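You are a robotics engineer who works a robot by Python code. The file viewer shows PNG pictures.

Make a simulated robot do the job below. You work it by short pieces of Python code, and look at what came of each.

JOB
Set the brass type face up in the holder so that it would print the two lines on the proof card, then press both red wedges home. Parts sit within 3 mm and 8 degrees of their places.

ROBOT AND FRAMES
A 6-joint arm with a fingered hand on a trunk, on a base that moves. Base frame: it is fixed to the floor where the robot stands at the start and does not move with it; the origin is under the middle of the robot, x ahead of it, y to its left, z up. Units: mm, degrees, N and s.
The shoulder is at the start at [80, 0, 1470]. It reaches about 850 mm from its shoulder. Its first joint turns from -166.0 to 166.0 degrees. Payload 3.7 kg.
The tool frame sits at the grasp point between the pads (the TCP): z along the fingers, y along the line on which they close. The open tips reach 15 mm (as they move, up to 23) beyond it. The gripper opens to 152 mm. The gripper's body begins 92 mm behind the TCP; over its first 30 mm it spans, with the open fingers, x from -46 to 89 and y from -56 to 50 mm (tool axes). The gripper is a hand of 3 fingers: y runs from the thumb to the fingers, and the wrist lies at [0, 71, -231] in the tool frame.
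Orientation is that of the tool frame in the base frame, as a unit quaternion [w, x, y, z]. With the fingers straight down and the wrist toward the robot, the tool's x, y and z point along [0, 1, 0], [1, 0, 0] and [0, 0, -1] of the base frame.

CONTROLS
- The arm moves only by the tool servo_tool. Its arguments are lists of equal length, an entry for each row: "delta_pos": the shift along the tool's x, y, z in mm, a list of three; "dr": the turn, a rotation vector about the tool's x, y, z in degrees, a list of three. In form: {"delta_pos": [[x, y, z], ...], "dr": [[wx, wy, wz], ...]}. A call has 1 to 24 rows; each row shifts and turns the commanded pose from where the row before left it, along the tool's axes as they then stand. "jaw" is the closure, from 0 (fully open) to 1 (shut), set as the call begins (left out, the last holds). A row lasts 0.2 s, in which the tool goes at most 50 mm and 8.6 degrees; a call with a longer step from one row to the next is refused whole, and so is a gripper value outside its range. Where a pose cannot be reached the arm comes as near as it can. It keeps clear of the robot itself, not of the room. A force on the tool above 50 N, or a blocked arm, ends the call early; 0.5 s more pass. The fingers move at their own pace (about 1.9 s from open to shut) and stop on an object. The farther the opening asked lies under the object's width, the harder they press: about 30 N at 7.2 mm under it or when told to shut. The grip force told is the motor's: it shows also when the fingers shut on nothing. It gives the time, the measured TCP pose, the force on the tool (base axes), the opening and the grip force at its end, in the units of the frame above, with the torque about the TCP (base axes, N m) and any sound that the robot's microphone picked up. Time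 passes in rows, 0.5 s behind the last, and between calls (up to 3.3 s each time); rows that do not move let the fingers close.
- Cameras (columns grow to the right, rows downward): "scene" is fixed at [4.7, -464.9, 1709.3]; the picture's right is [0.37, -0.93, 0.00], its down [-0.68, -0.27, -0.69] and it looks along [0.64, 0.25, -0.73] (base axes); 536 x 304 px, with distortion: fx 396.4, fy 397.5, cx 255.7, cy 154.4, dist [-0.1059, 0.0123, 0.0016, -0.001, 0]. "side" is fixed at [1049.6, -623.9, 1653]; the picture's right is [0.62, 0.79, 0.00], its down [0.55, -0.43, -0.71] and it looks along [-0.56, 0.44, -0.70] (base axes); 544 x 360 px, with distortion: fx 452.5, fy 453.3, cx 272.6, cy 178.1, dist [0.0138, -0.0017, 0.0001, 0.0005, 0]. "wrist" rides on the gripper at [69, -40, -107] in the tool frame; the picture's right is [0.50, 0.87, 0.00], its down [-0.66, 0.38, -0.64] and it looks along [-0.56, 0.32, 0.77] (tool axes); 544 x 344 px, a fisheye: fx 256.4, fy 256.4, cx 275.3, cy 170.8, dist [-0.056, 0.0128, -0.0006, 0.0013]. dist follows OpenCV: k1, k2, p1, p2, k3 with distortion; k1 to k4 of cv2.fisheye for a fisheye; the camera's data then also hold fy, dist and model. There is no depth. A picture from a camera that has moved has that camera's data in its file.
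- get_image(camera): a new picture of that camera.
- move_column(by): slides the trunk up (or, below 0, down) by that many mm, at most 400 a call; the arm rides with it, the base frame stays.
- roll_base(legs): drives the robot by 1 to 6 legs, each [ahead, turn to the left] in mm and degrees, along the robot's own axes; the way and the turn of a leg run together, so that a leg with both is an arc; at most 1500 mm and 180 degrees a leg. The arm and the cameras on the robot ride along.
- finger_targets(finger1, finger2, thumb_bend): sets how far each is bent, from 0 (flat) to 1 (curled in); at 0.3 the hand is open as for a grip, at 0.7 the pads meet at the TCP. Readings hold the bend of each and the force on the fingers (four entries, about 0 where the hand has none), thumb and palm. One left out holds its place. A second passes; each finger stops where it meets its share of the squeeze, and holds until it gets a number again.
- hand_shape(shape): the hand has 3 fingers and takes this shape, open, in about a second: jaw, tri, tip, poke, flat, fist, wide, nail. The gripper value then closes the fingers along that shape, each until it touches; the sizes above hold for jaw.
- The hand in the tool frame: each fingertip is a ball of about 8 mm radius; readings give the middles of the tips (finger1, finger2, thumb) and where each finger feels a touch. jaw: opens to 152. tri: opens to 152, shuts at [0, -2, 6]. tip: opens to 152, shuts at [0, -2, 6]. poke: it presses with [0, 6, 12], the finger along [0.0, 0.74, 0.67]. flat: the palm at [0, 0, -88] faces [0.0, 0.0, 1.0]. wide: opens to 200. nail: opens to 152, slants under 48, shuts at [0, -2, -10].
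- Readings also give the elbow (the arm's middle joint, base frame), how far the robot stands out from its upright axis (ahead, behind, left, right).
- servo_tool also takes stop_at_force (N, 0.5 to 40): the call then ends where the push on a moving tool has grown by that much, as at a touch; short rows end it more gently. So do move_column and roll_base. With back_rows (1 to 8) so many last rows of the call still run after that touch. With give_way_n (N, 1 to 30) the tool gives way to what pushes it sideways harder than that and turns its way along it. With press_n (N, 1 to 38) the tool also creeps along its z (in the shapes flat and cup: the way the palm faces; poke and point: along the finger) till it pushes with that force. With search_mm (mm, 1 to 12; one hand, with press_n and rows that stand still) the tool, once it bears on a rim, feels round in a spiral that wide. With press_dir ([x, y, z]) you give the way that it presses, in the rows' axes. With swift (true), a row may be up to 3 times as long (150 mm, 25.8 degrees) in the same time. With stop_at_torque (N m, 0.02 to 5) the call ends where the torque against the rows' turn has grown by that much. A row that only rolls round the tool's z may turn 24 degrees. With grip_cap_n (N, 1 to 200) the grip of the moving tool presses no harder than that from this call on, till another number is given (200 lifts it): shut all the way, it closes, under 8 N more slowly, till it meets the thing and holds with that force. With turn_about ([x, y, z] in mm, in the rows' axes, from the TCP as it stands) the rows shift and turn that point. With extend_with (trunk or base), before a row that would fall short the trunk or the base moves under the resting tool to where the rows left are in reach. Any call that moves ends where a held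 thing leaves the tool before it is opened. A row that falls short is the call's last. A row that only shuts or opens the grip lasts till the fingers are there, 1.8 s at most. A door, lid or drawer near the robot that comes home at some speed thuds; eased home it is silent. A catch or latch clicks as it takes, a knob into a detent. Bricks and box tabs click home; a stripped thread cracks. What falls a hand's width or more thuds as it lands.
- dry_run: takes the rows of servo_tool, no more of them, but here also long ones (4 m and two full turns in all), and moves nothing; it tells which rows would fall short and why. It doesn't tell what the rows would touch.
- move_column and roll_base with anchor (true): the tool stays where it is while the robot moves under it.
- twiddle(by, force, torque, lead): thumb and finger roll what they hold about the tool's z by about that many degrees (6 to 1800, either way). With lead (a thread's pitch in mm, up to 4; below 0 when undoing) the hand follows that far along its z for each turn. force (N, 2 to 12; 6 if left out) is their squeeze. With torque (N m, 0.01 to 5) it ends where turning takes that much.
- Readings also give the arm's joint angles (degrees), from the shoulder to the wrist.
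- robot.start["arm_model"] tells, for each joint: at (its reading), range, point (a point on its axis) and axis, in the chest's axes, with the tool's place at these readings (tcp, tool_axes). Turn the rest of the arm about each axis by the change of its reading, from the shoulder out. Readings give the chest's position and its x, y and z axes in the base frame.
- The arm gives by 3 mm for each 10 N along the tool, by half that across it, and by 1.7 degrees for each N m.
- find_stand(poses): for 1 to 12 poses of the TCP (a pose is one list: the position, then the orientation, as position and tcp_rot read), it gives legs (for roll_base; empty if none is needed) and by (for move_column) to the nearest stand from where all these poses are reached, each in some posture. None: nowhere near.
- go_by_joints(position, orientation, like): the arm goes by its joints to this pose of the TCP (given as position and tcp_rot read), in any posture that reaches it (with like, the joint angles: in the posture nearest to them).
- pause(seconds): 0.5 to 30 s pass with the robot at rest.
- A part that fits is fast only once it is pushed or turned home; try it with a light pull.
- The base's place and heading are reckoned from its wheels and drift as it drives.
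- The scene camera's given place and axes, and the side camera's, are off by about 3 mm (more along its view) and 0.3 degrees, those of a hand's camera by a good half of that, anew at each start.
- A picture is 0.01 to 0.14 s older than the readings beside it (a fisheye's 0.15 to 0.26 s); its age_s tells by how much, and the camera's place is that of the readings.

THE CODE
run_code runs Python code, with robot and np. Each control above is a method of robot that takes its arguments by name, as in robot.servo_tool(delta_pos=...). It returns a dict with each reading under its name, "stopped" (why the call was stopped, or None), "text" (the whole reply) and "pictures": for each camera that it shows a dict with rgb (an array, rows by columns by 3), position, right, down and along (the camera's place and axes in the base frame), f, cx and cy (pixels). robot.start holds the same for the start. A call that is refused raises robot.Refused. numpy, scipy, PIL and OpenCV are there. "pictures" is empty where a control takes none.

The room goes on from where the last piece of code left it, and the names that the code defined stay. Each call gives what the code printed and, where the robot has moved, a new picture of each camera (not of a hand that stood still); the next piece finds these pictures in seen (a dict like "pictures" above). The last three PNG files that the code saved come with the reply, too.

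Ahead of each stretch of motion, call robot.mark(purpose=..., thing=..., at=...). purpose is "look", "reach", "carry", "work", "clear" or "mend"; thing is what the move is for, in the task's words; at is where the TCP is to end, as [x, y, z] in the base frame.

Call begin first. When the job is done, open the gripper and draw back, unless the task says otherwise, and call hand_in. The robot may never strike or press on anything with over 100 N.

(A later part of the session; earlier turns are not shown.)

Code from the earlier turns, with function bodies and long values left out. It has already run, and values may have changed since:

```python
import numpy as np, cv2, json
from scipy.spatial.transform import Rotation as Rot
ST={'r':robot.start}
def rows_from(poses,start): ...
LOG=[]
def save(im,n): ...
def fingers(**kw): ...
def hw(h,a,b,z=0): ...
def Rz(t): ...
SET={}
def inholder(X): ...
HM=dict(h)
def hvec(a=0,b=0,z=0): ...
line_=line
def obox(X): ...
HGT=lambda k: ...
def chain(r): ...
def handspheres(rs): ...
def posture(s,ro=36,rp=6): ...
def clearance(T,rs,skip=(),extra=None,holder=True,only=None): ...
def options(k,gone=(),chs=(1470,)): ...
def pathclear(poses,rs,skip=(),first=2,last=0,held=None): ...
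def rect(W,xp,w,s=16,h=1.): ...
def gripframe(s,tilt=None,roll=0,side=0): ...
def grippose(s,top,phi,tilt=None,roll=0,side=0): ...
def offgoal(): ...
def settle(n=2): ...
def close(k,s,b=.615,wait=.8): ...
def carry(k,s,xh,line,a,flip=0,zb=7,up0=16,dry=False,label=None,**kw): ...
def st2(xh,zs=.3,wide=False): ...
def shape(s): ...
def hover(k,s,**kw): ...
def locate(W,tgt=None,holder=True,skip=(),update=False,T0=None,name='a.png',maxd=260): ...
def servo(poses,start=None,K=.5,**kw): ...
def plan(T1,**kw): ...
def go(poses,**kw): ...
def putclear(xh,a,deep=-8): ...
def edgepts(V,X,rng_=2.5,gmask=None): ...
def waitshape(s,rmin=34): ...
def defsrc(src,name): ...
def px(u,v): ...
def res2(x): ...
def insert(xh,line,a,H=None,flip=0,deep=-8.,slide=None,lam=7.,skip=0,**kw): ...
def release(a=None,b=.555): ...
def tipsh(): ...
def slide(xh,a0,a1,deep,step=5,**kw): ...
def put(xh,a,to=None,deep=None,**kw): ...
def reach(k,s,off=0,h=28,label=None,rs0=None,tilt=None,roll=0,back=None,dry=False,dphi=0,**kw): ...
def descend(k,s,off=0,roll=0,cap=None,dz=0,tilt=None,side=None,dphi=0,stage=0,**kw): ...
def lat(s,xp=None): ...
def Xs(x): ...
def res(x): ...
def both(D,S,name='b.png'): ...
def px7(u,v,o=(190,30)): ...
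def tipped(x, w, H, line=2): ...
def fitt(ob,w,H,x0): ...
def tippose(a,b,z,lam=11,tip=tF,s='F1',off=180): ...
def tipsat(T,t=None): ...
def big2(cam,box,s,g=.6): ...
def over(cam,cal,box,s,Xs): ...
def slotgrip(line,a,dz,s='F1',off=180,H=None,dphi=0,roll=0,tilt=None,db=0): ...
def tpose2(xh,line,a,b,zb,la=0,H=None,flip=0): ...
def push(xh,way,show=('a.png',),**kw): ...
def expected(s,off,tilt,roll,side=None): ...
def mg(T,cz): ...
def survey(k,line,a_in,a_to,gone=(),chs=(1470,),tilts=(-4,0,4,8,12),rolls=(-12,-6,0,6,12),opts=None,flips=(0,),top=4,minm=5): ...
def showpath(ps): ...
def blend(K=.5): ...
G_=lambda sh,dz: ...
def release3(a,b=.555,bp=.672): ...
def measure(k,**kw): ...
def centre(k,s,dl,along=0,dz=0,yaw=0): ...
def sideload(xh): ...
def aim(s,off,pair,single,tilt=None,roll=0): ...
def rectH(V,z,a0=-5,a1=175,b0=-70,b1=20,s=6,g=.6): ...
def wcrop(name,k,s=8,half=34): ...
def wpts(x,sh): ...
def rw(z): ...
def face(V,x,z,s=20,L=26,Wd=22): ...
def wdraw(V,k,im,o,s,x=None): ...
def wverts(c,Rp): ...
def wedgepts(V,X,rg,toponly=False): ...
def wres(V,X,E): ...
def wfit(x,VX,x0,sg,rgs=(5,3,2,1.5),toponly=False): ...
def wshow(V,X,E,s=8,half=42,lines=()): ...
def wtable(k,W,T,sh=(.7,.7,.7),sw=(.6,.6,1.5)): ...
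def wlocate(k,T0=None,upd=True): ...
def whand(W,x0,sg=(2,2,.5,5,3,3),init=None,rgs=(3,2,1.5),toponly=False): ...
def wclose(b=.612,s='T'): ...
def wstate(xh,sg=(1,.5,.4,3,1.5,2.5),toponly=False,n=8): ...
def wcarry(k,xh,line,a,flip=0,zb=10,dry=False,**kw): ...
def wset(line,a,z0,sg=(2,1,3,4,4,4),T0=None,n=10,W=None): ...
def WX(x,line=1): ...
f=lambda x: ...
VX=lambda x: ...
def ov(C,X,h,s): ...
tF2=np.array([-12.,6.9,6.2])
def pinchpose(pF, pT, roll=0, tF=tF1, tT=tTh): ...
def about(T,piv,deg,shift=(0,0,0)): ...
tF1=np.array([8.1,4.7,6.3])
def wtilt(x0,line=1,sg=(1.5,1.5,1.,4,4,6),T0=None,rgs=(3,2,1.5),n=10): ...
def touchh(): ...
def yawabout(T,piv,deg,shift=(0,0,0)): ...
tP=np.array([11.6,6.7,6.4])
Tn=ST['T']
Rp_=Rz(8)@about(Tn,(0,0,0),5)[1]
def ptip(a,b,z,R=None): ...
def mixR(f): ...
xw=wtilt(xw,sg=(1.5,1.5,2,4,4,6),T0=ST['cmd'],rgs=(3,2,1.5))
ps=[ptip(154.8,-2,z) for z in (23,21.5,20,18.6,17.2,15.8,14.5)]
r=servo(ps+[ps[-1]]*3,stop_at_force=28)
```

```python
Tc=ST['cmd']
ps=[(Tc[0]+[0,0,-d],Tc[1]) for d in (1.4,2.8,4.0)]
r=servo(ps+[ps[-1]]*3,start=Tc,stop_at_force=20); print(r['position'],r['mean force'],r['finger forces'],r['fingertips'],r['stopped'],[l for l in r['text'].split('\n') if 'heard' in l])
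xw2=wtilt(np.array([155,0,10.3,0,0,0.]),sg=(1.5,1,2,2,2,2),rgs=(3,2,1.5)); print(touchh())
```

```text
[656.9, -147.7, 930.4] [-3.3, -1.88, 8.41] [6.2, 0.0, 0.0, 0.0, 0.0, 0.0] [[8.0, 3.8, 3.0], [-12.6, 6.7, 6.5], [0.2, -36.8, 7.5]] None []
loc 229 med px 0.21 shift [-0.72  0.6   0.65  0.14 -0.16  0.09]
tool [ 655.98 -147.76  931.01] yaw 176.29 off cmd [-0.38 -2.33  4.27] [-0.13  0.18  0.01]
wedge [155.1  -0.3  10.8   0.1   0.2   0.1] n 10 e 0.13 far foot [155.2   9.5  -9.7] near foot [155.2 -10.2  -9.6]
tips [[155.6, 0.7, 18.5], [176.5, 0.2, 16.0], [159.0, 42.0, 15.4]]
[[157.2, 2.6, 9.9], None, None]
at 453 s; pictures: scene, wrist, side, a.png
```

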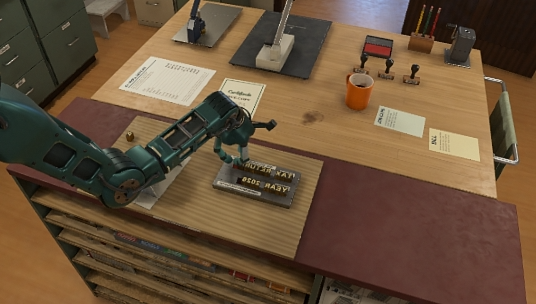

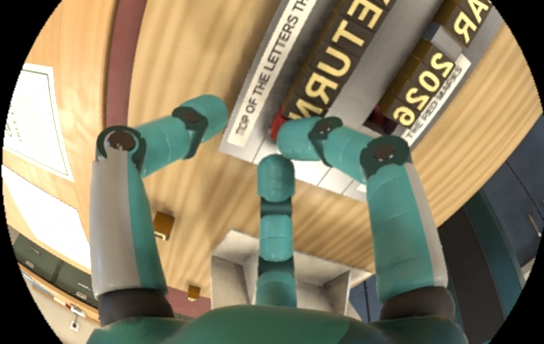

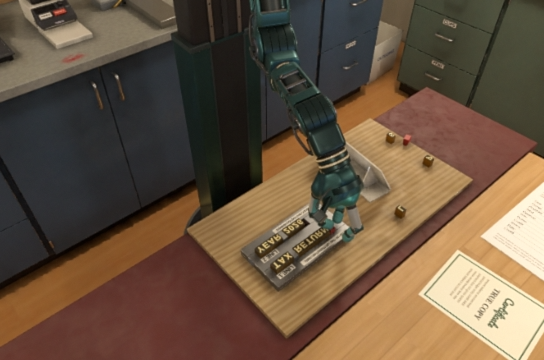

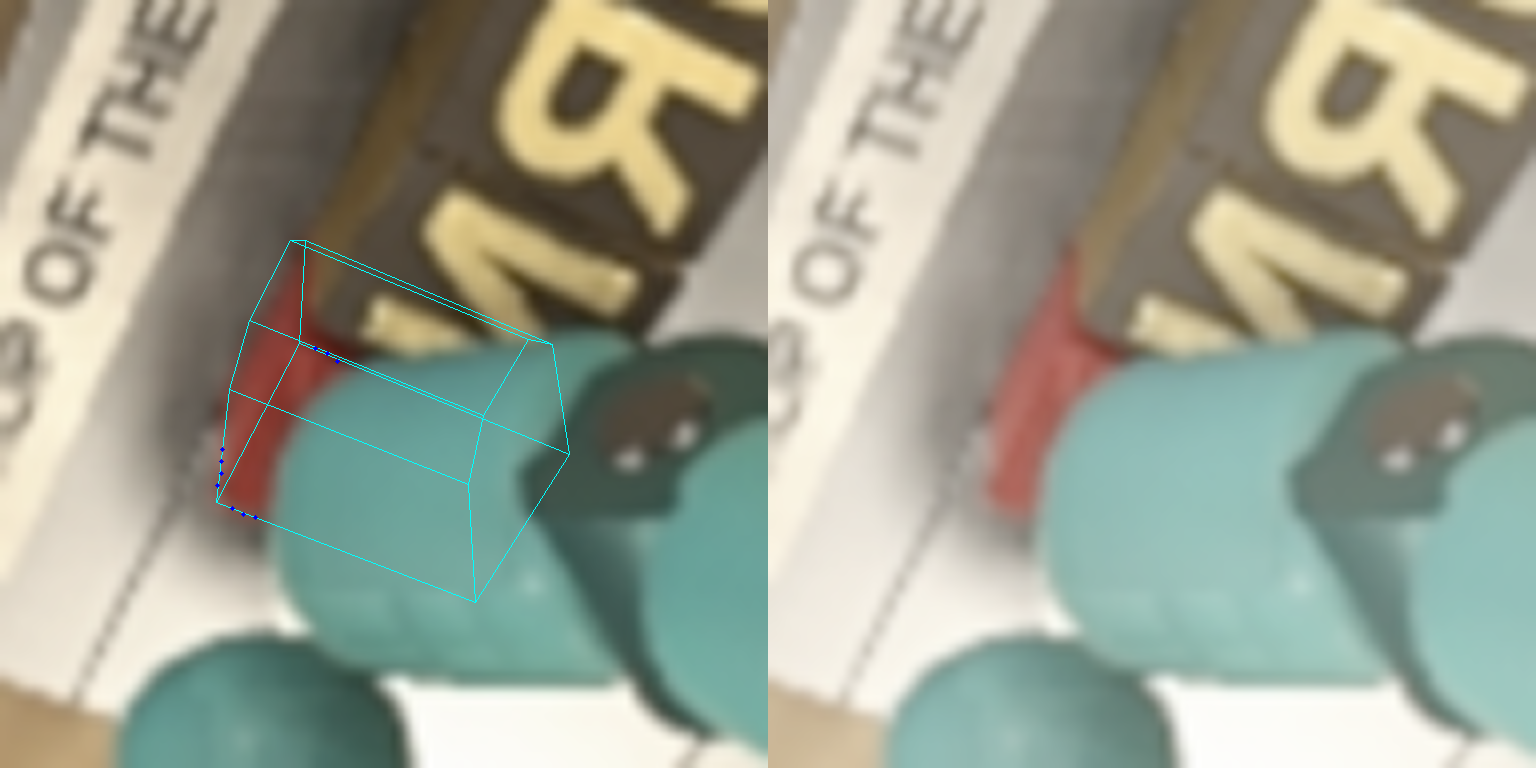

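```python
Tc=ST['cmd']; tT_=np.array([0,-28,6.6])
Tq=pinchpose((155.8,-16.2,10.2),(157.8,17,10.4),4,tF=tF1,tT=tT_); print(mg(Tq,1470),tipsat(Tq,[tF1,tP,tF2,[0,-37,6]]))
def mixT(Ta,Tb,f,dz=0): T=line_(*Ta,*Tb,[f])[0]; return T[0]+[0,0,dz],T[1]
up=(Tc[0]+[0,0,11.5],Tc[1]); hi=(Tq[0]+hvec(0,-1,11.5),Tq[1])
ps=[(Tc[0]+[0,0,7],Tc[1]),mixT(up,hi,.12,1),mixT(up,hi,.6,2),mixT(up,hi,1),(Tq[0]+hvec(0,-.8,5),Tq[1]),(Tq[0]+hvec(0,-.2,1.2),Tq[1]),Tq]
robot.mark(purpose='reach',thing='red wedge',at=Tq[0].round(1).tolist())
r=servo(ps+[Tq]*3,start=Tc); print(r['mean force'],r['finger forces'],r['stopped'])
xw2=wtilt(np.array([155,0,10.3,0,0,0.]),sg=(1.5,1,2,3,3,3),rgs=(3,2,1.5),T0=ST['cmd']); print(touchh())
save(np.vstack([rectH(ST['V'],z,a0=100,a1=185,b0=-22,b1=22,s=10) for z in (10.2,12)]),'b.png')
```

```text
(8, 163) [[155.8, -16.2, 10.2], [152.7, -18.8, 9.9], [175.9, -14.7, 11.7], [156.1, 26.3, 11.0]]
[-0.02, 0.27, 0.46] [0.0, 0.0, 0.0, 0.0, 0.1, 0.0] None
loc 178 med px 0.18 shift [ 0.63 -0.66 -0.74  0.15 -0.01  0.19]
tool [ 641.24 -149.64  925.35] yaw 172.47 off cmd [ 0.63 -0.66 -0.74] [ 0.15 -0.01  0.19]
wedge [155.3  -0.3  10.6   0.2  -1.6   0.5] n 57 e 0.07 far foot [154.8   9.4 -10. ] near foot [154.7 -10.4  -9.8]
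tips [[152.0, -19.0, 9.8], [175.8, -13.9, 10.8], [155.5, 26.7, 8.7]]
Traceback (most recent call last):
  File "code272", line 9, in <module>
    xw2=wtilt(np.array([155,0,10.3,0,0,0.]),sg=(1.5,1,2,3,3,3),rgs=(3,2,1.5),T0=ST['cmd']); print(touchh())
                                                                                                  ~~~~~~^^
  File "code264", line 4, in touchh
    def touchh(): T=ST['T']; return [None if t is None else inholder((T[0]+T[1]@np.array(t))[None])[0].round(1).tolist() for t in ST['r']['touch']]
                                                                                                                                  ~~~~~~~^^^^^^^^^
KeyError: 'touch'
at 455 s; pictures: scene, wrist, side, a.png
```

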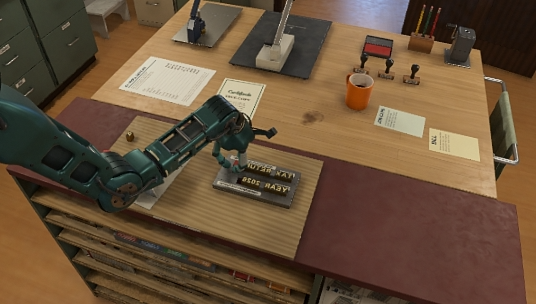

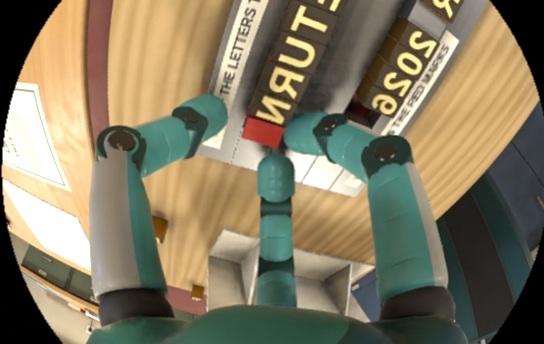

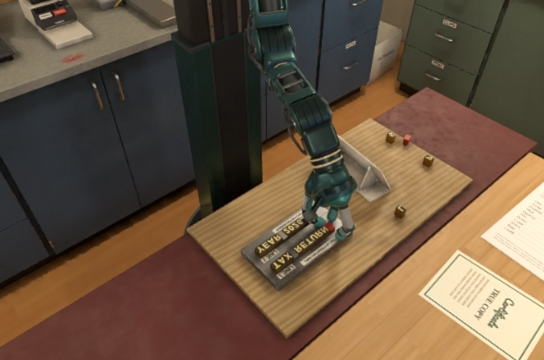

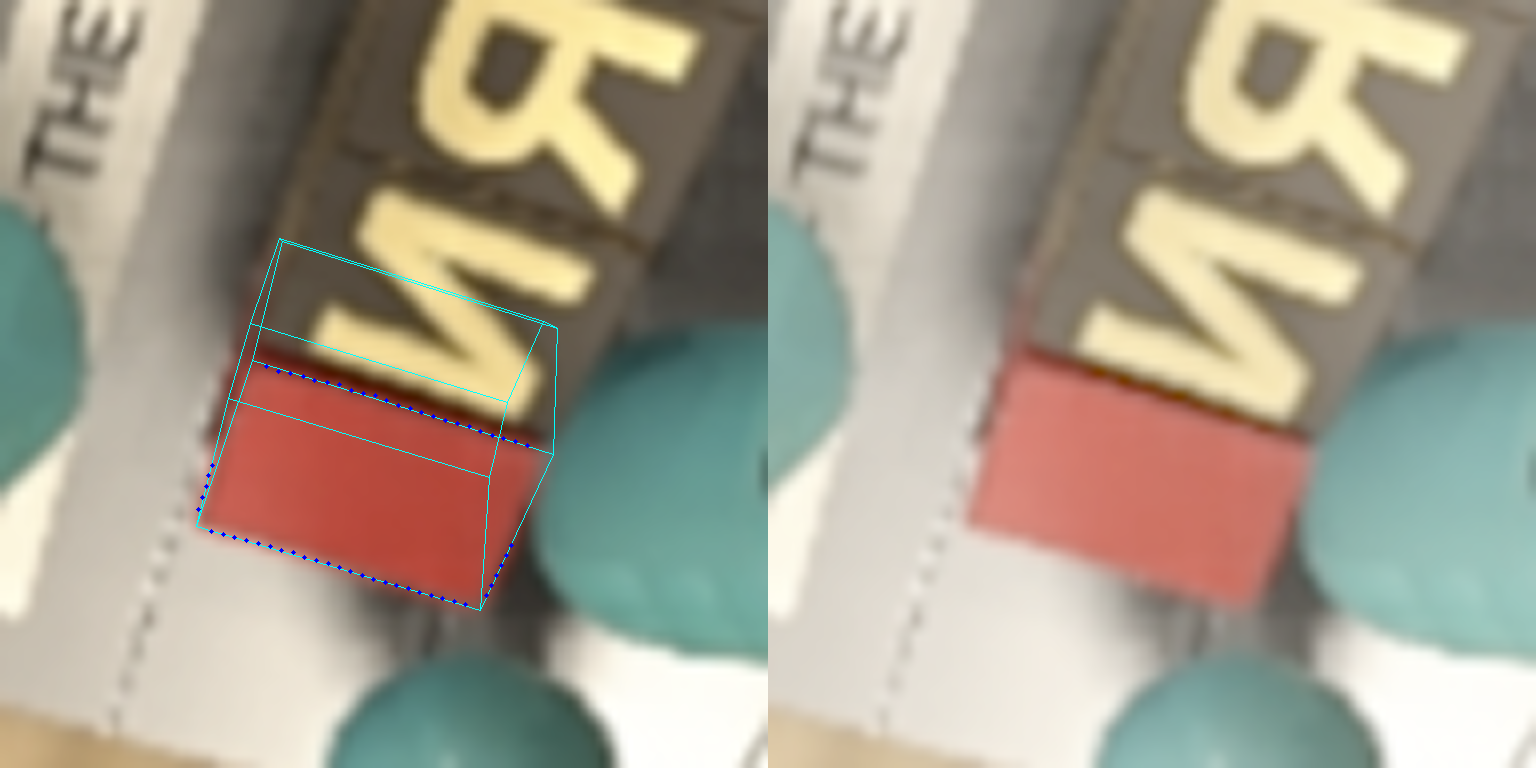

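```python
def touchh():
    T=ST['T']; return [None if t is None else inholder((T[0]+T[1]@np.array(t))[None])[0].round(1).tolist() for t in ST['r'].get('touch') or []]
def heard(r): return [l for l in r['text'].split('\n') if 'heard' in l]
robot.mark(purpose='work',thing='red wedge',at=(ST['cmd'][0]+[0,0,2.5]).round(1).tolist())
r=fingers(finger1=.705,thumb_bend=.615); r=robot.pause(seconds=.6); ST['r']=r; print('pinched',r['mean force'],r['finger forces'],touchh())
Tc=ST['cmd']; ps=[(Tc[0]+[0,0,d],Tc[1]) for d in (1.2,2.5)]
r=servo(ps+[ps[-1]]*3,start=Tc,stop_at_force=6); print('pull',r['position'],r.get('mean force'),r['force'],r['finger forces'],r['stopped'],heard(r))
xw2=wtilt(np.array([155,0,10.6,0,0,0.]),sg=(1.5,1,2,3,3,3),rgs=(3,2,1.5),T0=ST['cmd']); print(touchh())
```

```text
pinched [0.53, -0.98, 0.78] [4.8, 0.1, 0.0, 0.0, 5.0, 0.0] [[153.8, -11.8, 7.9], None, [157.5, 8.3, 10.7]]
pull [641.6, -151.0, 928.3] [-0.15, -0.3, -0.25] [-0.1, -1.1, -0.3] [4.9, 0.0, 0.1, 0.1, 4.8, 0.1] None ['heard: pop']
loc 167 med px 0.18 shift [ 0.22 -0.21 -0.25  0.15 -0.07  0.14]
tool [ 640.84 -149.18  928.34] yaw 172.41 off cmd [ 0.22 -0.21 -0.25] [ 0.15 -0.07  0.14]
wedge [155.3  -0.   10.9   0.8  -0.1  -0.5] n 7 e 0.12 far foot [155.4  10.   -9.5] near foot [155.1  -9.7  -9.7]
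tips [[153.9, -16.8, 11.8], [176.3, -14.2, 13.8], [158.5, 14.1, 13.4]]
[[154.2, -10.7, 11.6], None, [158.4, 8.5, 13.7]]
at 458 s; pictures: scene, wrist, side, a.png
```

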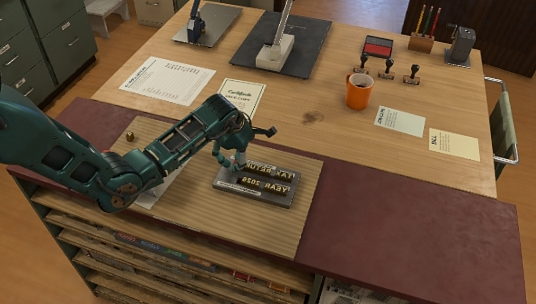

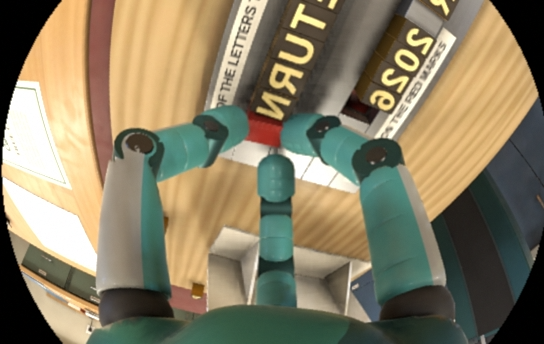

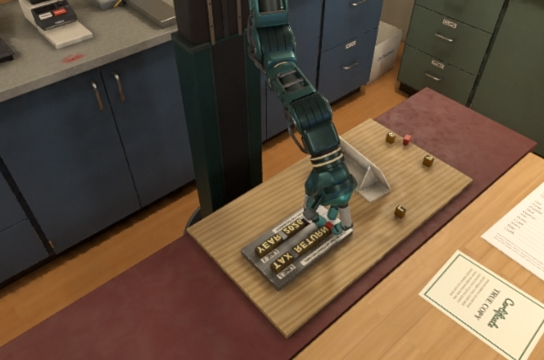

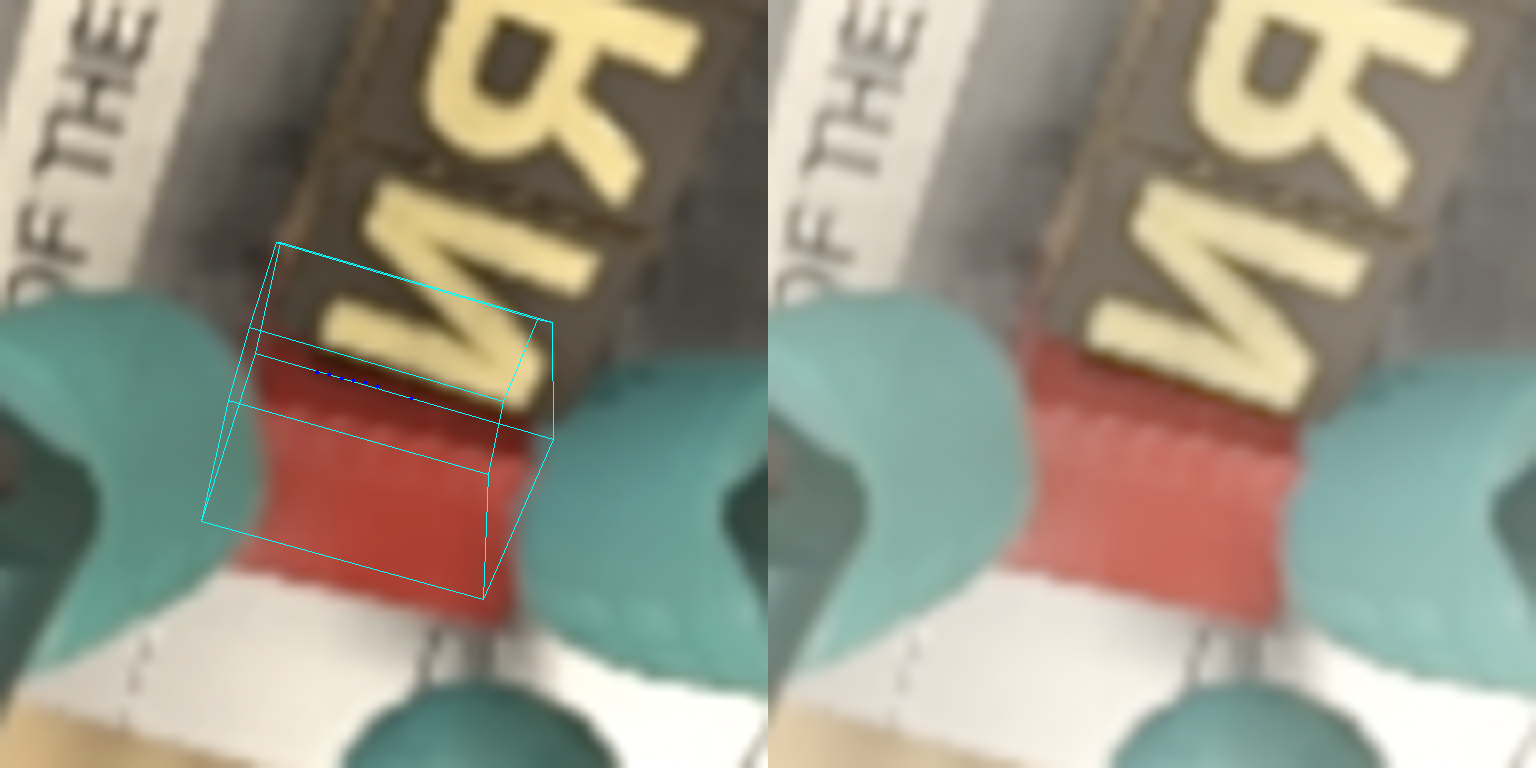

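```python
xw=wtilt(np.array([156.5,0,13.5,3,0,0.]),sg=(1.5,1,1.5,4,5,5),rgs=(5,3,2,1.5),T0=ST['T']); print(touchh())
save(np.vstack([rectH(ST['V'],z,a0=120,a1=185,b0=-22,b1=22,s=10) for z in (0,13.5)]),'b.png'); print(inholder(ST['V']['position'][None]).round(0))
print(LOG[-1]['text'])
```

```text
loc 167 med px 0.17 shift [-0.   -0.04  0.05  0.03 -0.02 -0.  ]
tool [ 640.83 -149.22  928.39] yaw 172.41 off cmd [ 0.22 -0.25 -0.2 ] [ 0.18 -0.08  0.13]
wedge [155.6   0.   14.2   6.1  -2.8   1.3] n 47 e 0.16 far foot [155.6   9.5  -6.5] near foot [153.5 -10.1  -6. ]
tips [[153.9, -16.8, 11.8], [176.2, -14.2, 13.8], [158.4, 14.1, 13.5]]
[[154.1, -10.7, 11.6], None, [158.3, 8.5, 13.8]]
[[ 81.  15. 120.]]
time: 457.9
position: [641.6, -151.0, 928.3]
tcp_rot: [0.023, -0.657, 0.753, 0.028]
force: [-0.1, -1.1, -0.3]
mean force: [-0.15, -0.3, -0.25]
wrist_torque: [0.0, -0.02, -0.02]
gripper_width: 17.5
finger_force: 4.0
shape: fingers
bend: [0.68, 0.67, 0.6]
finger forces: [4.9, 0.0, 0.1, 0.1, 4.8, 0.1]
fingertips: [[9.9, 5.2, 6.8], [-12.6, 6.7, 6.5], [-0.2, -24.4, 5.9]]
touch: [[8.6, -0.7, 7.1], -, [0.9, -18.9, 5.5]]
joint angles: [23.2, 17.6, 0.0, 80.9, 14.7, -61.7, 163.2]
elbow: [328.9, -54.7, 1151.7]
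joints allow a turn about the tool's z of: [0.0, -110.0]
trunk travel left (down, up): [-830.0, 10.0]
robot x, y, heading: [123.5, -2.5, 0.1]
stands out: [588.0, 268.0, 304.0, 304.0]
chest position: [122.8, -1.1, 1470.4]
chest axes: [[1.0, 0.0008, 0.0], [-0.0008, 1.0, 0.0001], [0.0, -0.0001, 1.0]]
heard: pop
at 458 s; pictures: a.png, b.png
```

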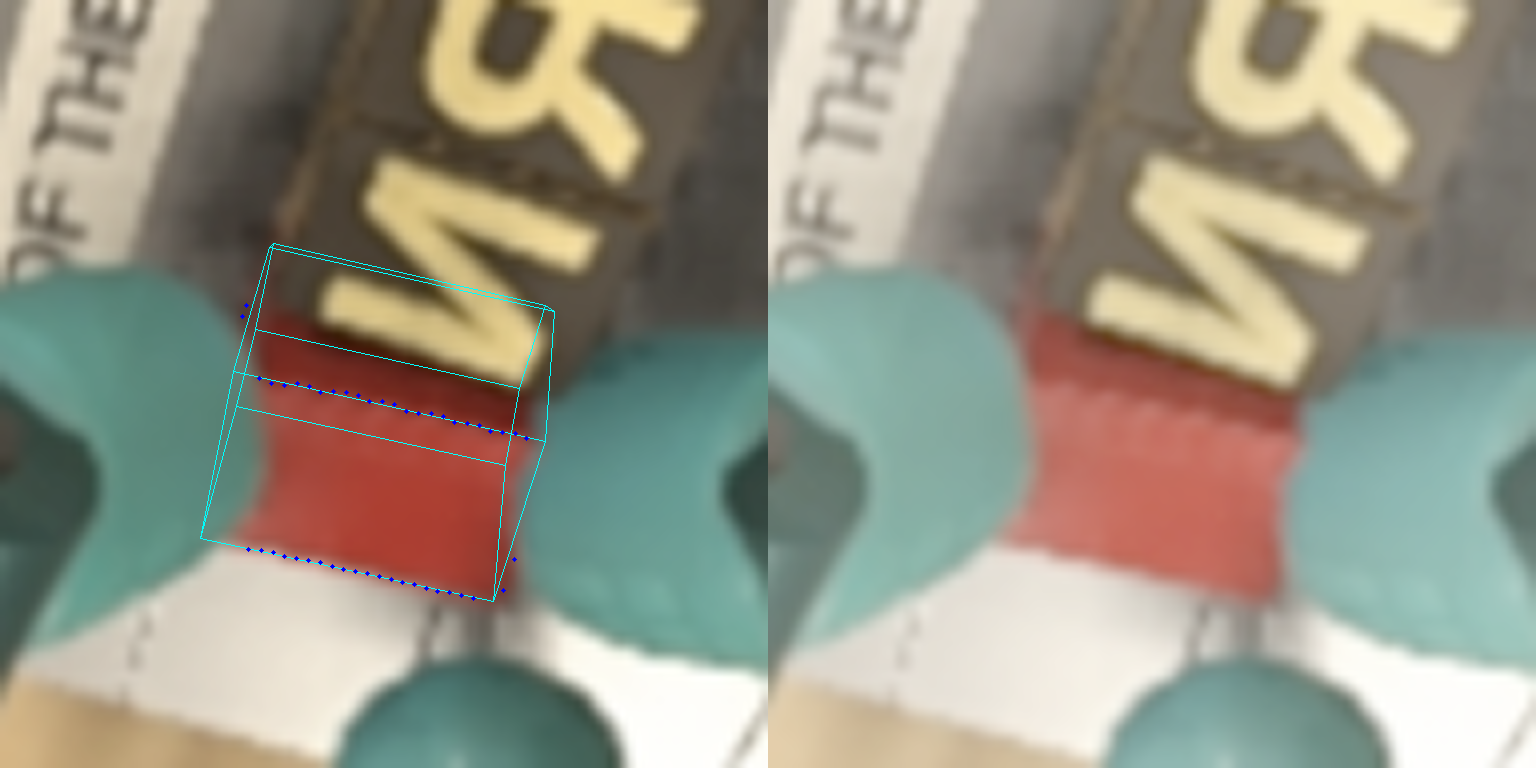

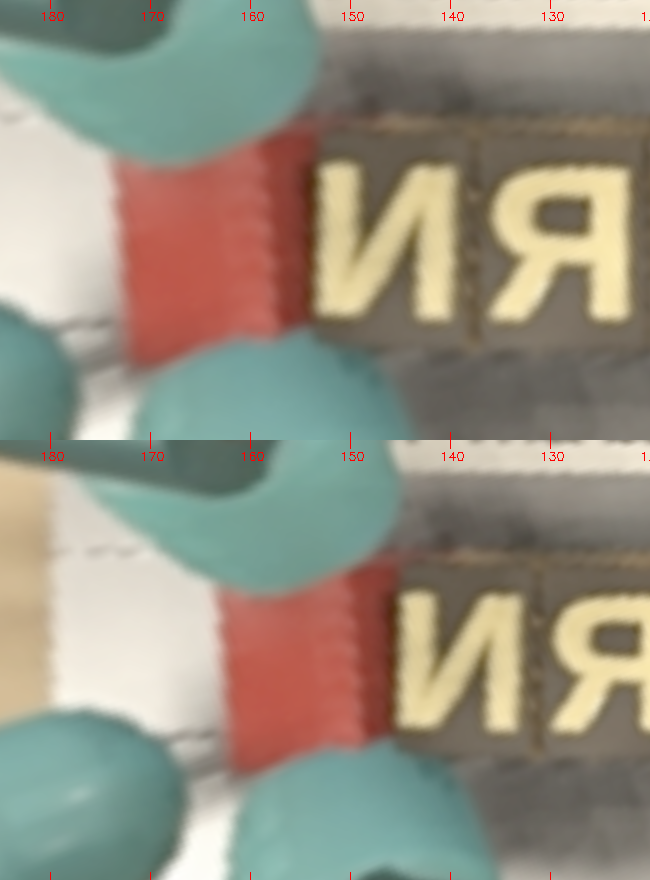

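```python
Tc=ST['cmd']; piv=(154.3,-10,0.)
ps=[yawabout(Tc,piv,d,(da,0,dz)) for d,da,dz in ((-1.5,0,2.),(-3.5,-.2,3.8),(-4.5,-.3,4.4),(-4.5,-.3,4.4),(-4.5,-.3,3),(-4.5,-.3,1.4),(-4.5,-.3,0),(-4.5,-.3,-1.0))]
print(mg(ps[-1],1470)); dp,dr=rows_from(ps,Tc); t_=robot.dry_run(delta_pos=dp,dr=dr)['text']; print(t_[:120])
if 'every row' in t_:
    robot.mark(purpose='mend',thing='red wedge',at=ps[-1][0].round(1).tolist())
    r=servo(ps+[ps[-1]]*3,start=Tc,stop_at_force=6); print(r['position'],r.get('mean force'),r['force'],r['finger forces'],r['stopped'],heard(r))
    xw=wtilt(np.array([155,0,13.,1,0,0.]),sg=(1.5,1,1.5,4,5,5),rgs=(5,3,2,1.5),T0=ST['cmd']); print(touchh())
```

```text
(2, 169)
every row is in reach
fingertips at the last pose, as now bent (base frame): [[634.0, -159.0, 920.0], [638.0, -137.0, 92
[642.5, -151.5, 926.5] [-0.39, 0.2, 0.18] [0.0, 0.7, 0.1] [4.9, 0.0, 0.0, 0.0, 4.7, 0.1] None []
loc 164 med px 0.21 shift [ 0.35 -0.02 -1.1   0.31 -0.11  0.09]
tool [ 641.62 -149.27  926.5 ] yaw 167.86 off cmd [ 0.35 -0.02 -1.1 ] [ 0.31 -0.11  0.09]
wedge [154.6  -0.6  12.9   1.   -0.6   0.5] n 46 e 0.12 far foot [154.6   9.1  -7.6] near foot [154.2 -10.6  -7.5]
tips [[154.4, -16.6, 9.9], [176.4, -12.3, 12.0], [155.9, 15.1, 12.0]]
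[[153.5, -11.3, 9.5], None, [157.0, 9.6, 11.6]]
at 460 s; pictures: scene, wrist, side, a.png
```

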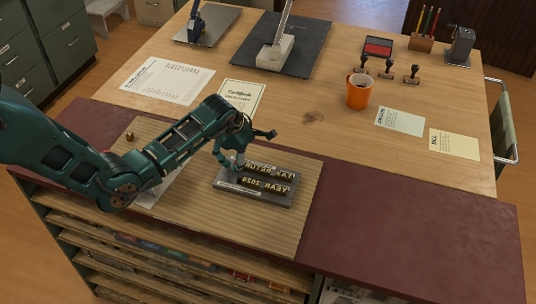

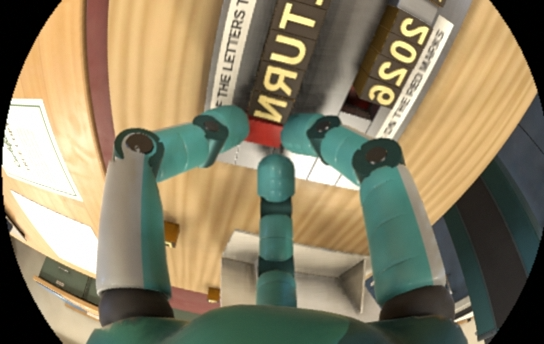

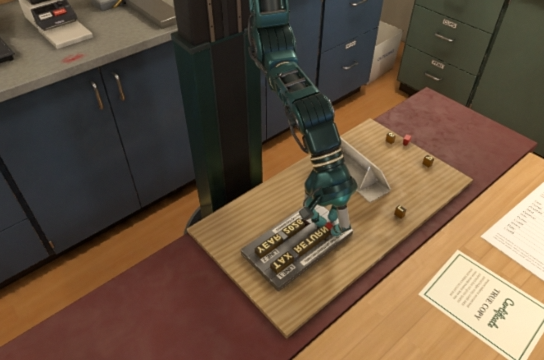

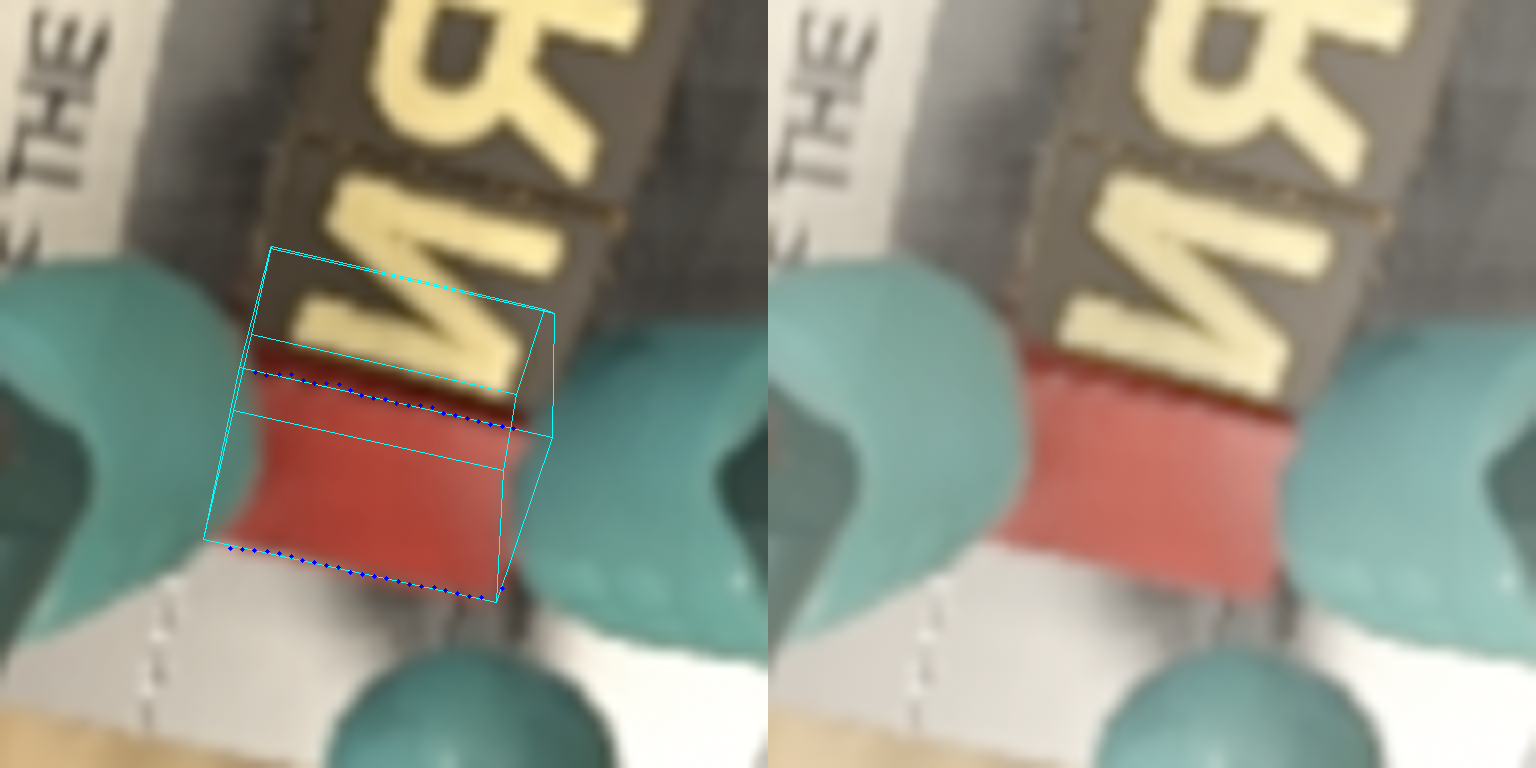

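```python
robot.mark(purpose='clear',thing='red wedge',at=(ST['T'][0]+[0,0,14]).round(1).tolist())
Tn=ST['T']; r=fingers(finger1=.672,thumb_bend=.555); print(r['finger forces'],heard(r))
a0=tipsat(Tn,[tP])[0]; print(a0)
ps=[ptip(a0[0],a0[1]-.8,a0[2]+4,mixR(0)),ptip(a0[0]+.3,-19.5,21,mixR(.25)),ptip(152.5,-14,27,mixR(.6)),ptip(154,-6,27.5,mixR(.9)),ptip(154.6,-2.5,26),ptip(154.6,-2.5,24)]
robot.mark(purpose='reach',thing='red wedge',at=ps[-1][0].round(1).tolist())
r=servo(ps+[ps[-1]]*2,start=Tn,grip_cap_n=200); print(r['force'],r['finger forces'],r['stopped'],heard(r))
xw=wtilt(np.array([154.8,0,12.3,0,0,0.]),sg=(1.5,1,2,3,3,3),T0=ST['cmd'],rgs=(3,2,1.5))
```

```text
[0.2, 0.0, 0.0, 0.0, 0.1, 0.0] []
[153.1, -18.5, 10.2]
[-0.2, 0.9, -0.4] [0.0, 0.0, 0.0, 0.0, 0.0, 0.0] None []
loc 225 med px 0.23 shift [ 0.21  0.61  0.14 -0.25  0.14 -0.03]
tool [ 656.08 -145.04  940.39] yaw 176.25 off cmd [0.21 0.61 0.14] [-0.25  0.14 -0.03]
wedge [154.8   0.1  11.5  -0.5  -2.1   0. ] n 20 e 0.15 far foot [154.    9.9  -9. ] near foot [154.2  -9.8  -9. ]
tips [[154.3, -2.6, 25.3], [179.2, 0.4, 25.3], [161.9, 41.2, 26.4]]
at 463 s; pictures: scene, wrist, side, a.png
```

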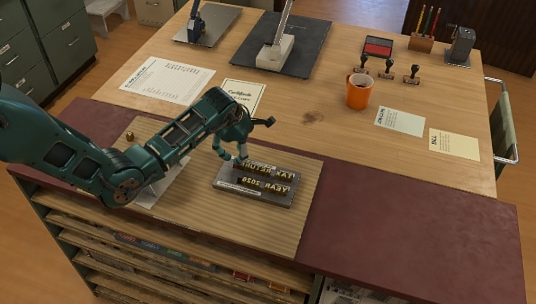

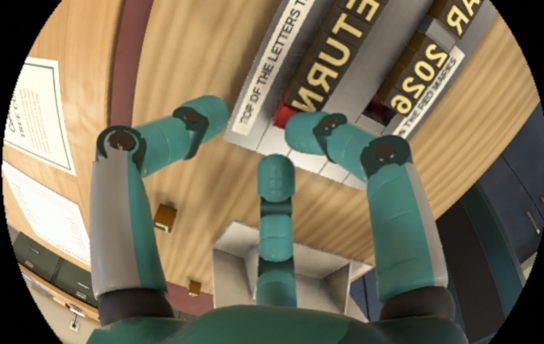

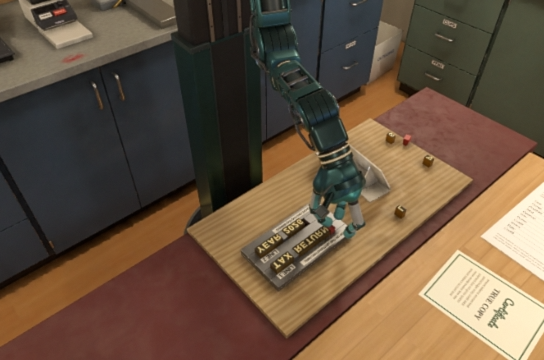

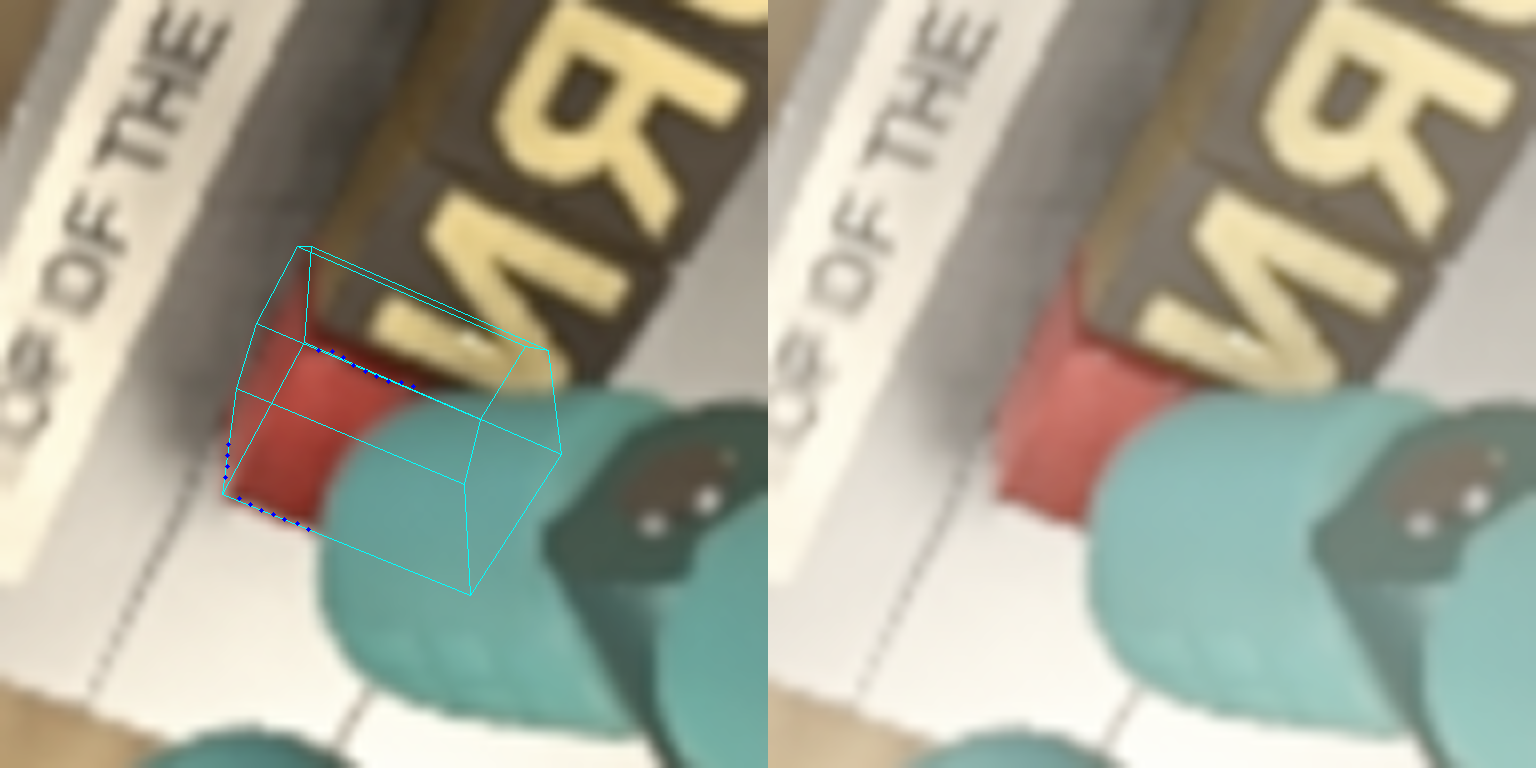

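```python
ps=[ptip(154.6,-2.3,z) for z in (22.5,21,19.5,18,16.5,15,13.6,12.4)]
robot.mark(purpose='work',thing='red wedge',at=ptip(154.6,-2.3,18.7)[0].round(1).tolist())
r=servo(ps+[ps[-1]]*3,stop_at_force=28); print(r['position'],r.get('mean force'),r['force'],r['finger forces'],r['fingertips'],r['stopped'],heard(r))
xw2=wtilt(np.array([155,0,10.5,0,0,0.]),sg=(1.5,1,2,2,2,2),rgs=(3,2,1.5)); print(touchh())
```

```text
[657.8, -147.2, 933.4] [-3.44, 1.06, 12.89] [-0.9, 3.1, 10.7] [10.8, 0.0, 0.0, 0.0, 0.0, 0.0] [[13.5, 8.4, 6.7], [-12.6, 6.7, 6.5], [0.0, -35.8, 5.9]] None ['heard: snap']
loc 230 med px 0.22 shift [-1.88  0.39  0.92  0.13 -0.18  0.04]
tool [ 656.26 -145.91  934.37] yaw 176.24 off cmd [ 0.19 -0.26  5.72] [-0.24  0.23 -0.05]
wedge [155.1  -0.2  10.5  -0.2  -0.3   0.2] n 15 e 0.05 far foot [155.    9.6 -10. ] near foot [155.1 -10.1  -9.9]
tips [[152.6, -4.1, 17.8], [178.3, 0.6, 19.3], [161.0, 41.3, 20.3]]
[[154.5, -1.0, 9.2], None, None]
at 466 s; pictures: scene, wrist, side, a.png
```

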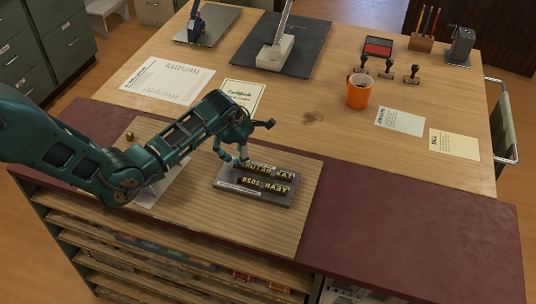

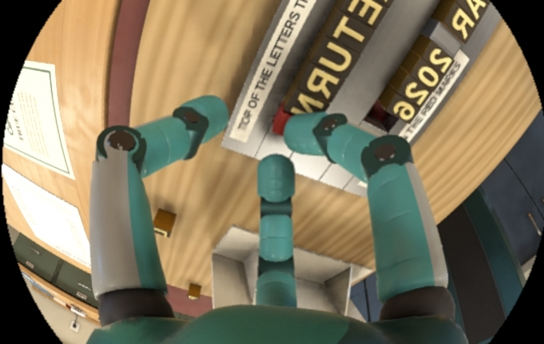

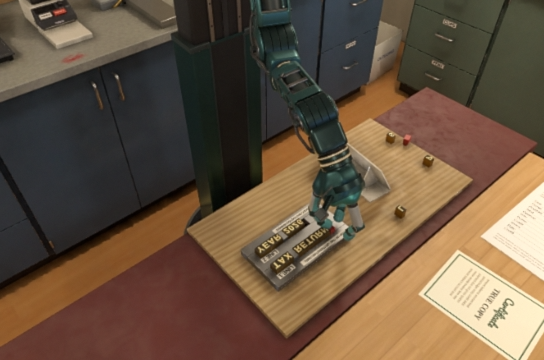

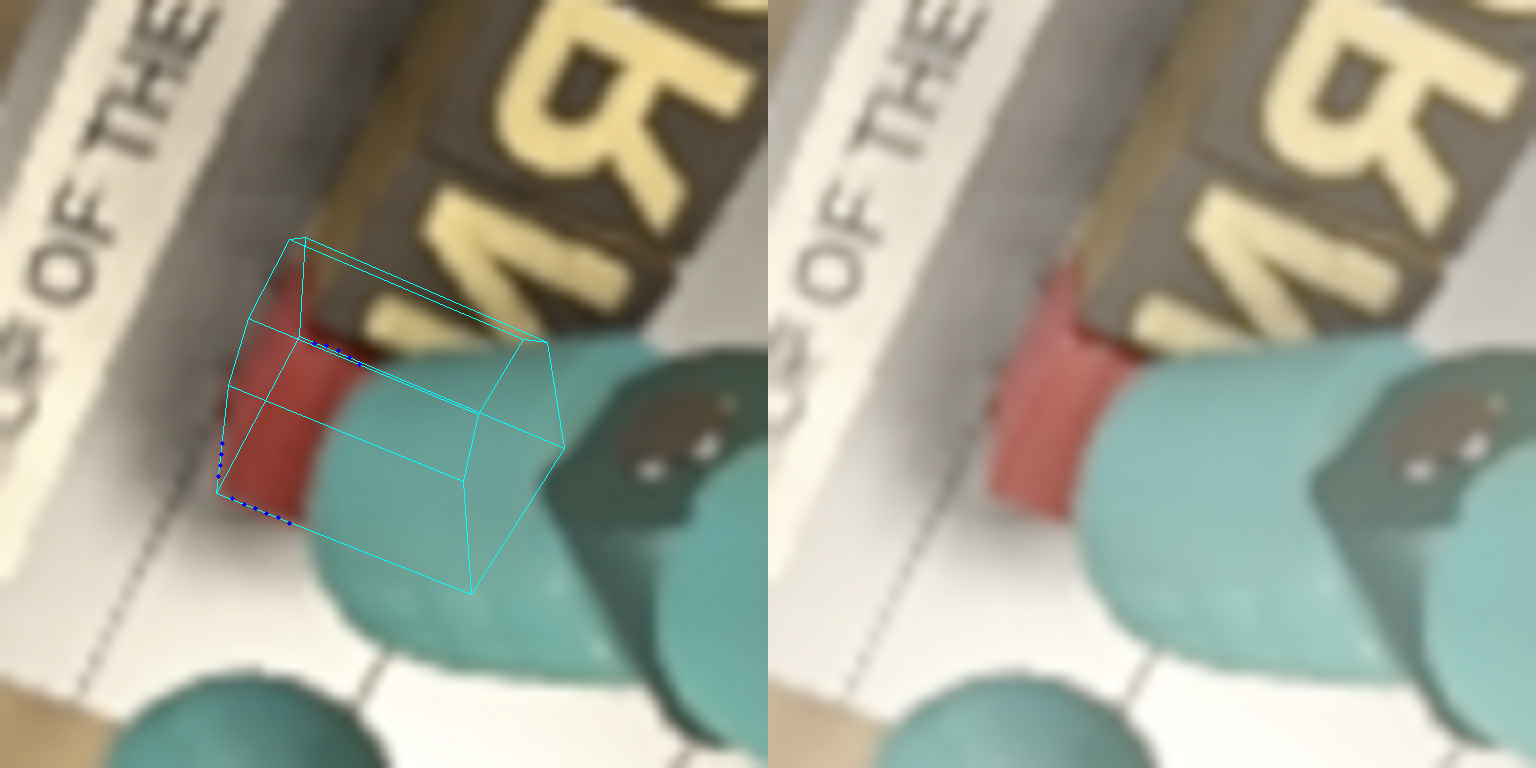

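```python
Tc=ST['cmd']
ps=[(Tc[0]+[0,0,-d]+hvec(0,-.25*d,0),Tc[1]) for d in (1.4,2.8,4.0)]
r=servo(ps+[ps[-1]]*3,start=Tc,stop_at_force=18); print(r['position'],r.get('mean force'),r['finger forces'],r['fingertips'],r['stopped'],heard(r))
xw2=wtilt(np.array([155,0,10.3,0,0,0.]),sg=(1.5,1,2,2,2,2),rgs=(3,2,1.5)); print(touchh())
```

```text
[657.5, -147.6, 933.1] [-1.61, 2.08, 15.12] [13.8, 0.1, 0.0, 0.0, 0.0, 0.0] [[12.8, 7.7, 4.9], [-12.6, 6.7, 6.5], [-0.2, -36.6, 5.3]] None []
loc 229 med px 0.23 shift [-0.47  1.78  0.7   0.09 -0.15  0.  ]
tool [ 656.58 -145.42  933.85] yaw 176.26 off cmd [1.51 0.27 9.21] [-0.24  0.11 -0.03]
wedge [155.3  -0.2  10.3   0.   -0.5   0.1] n 15 e 0.04 far foot [155.1   9.6 -10.2] near foot [155.1 -10.1 -10.2]
tips [[153.6, -3.0, 19.1], [178.8, 0.9, 18.8], [161.5, 42.5, 20.5]]
[[155.4, -1.0, 10.0], None, None]
at 468 s; pictures: scene, wrist, side, a.png
```

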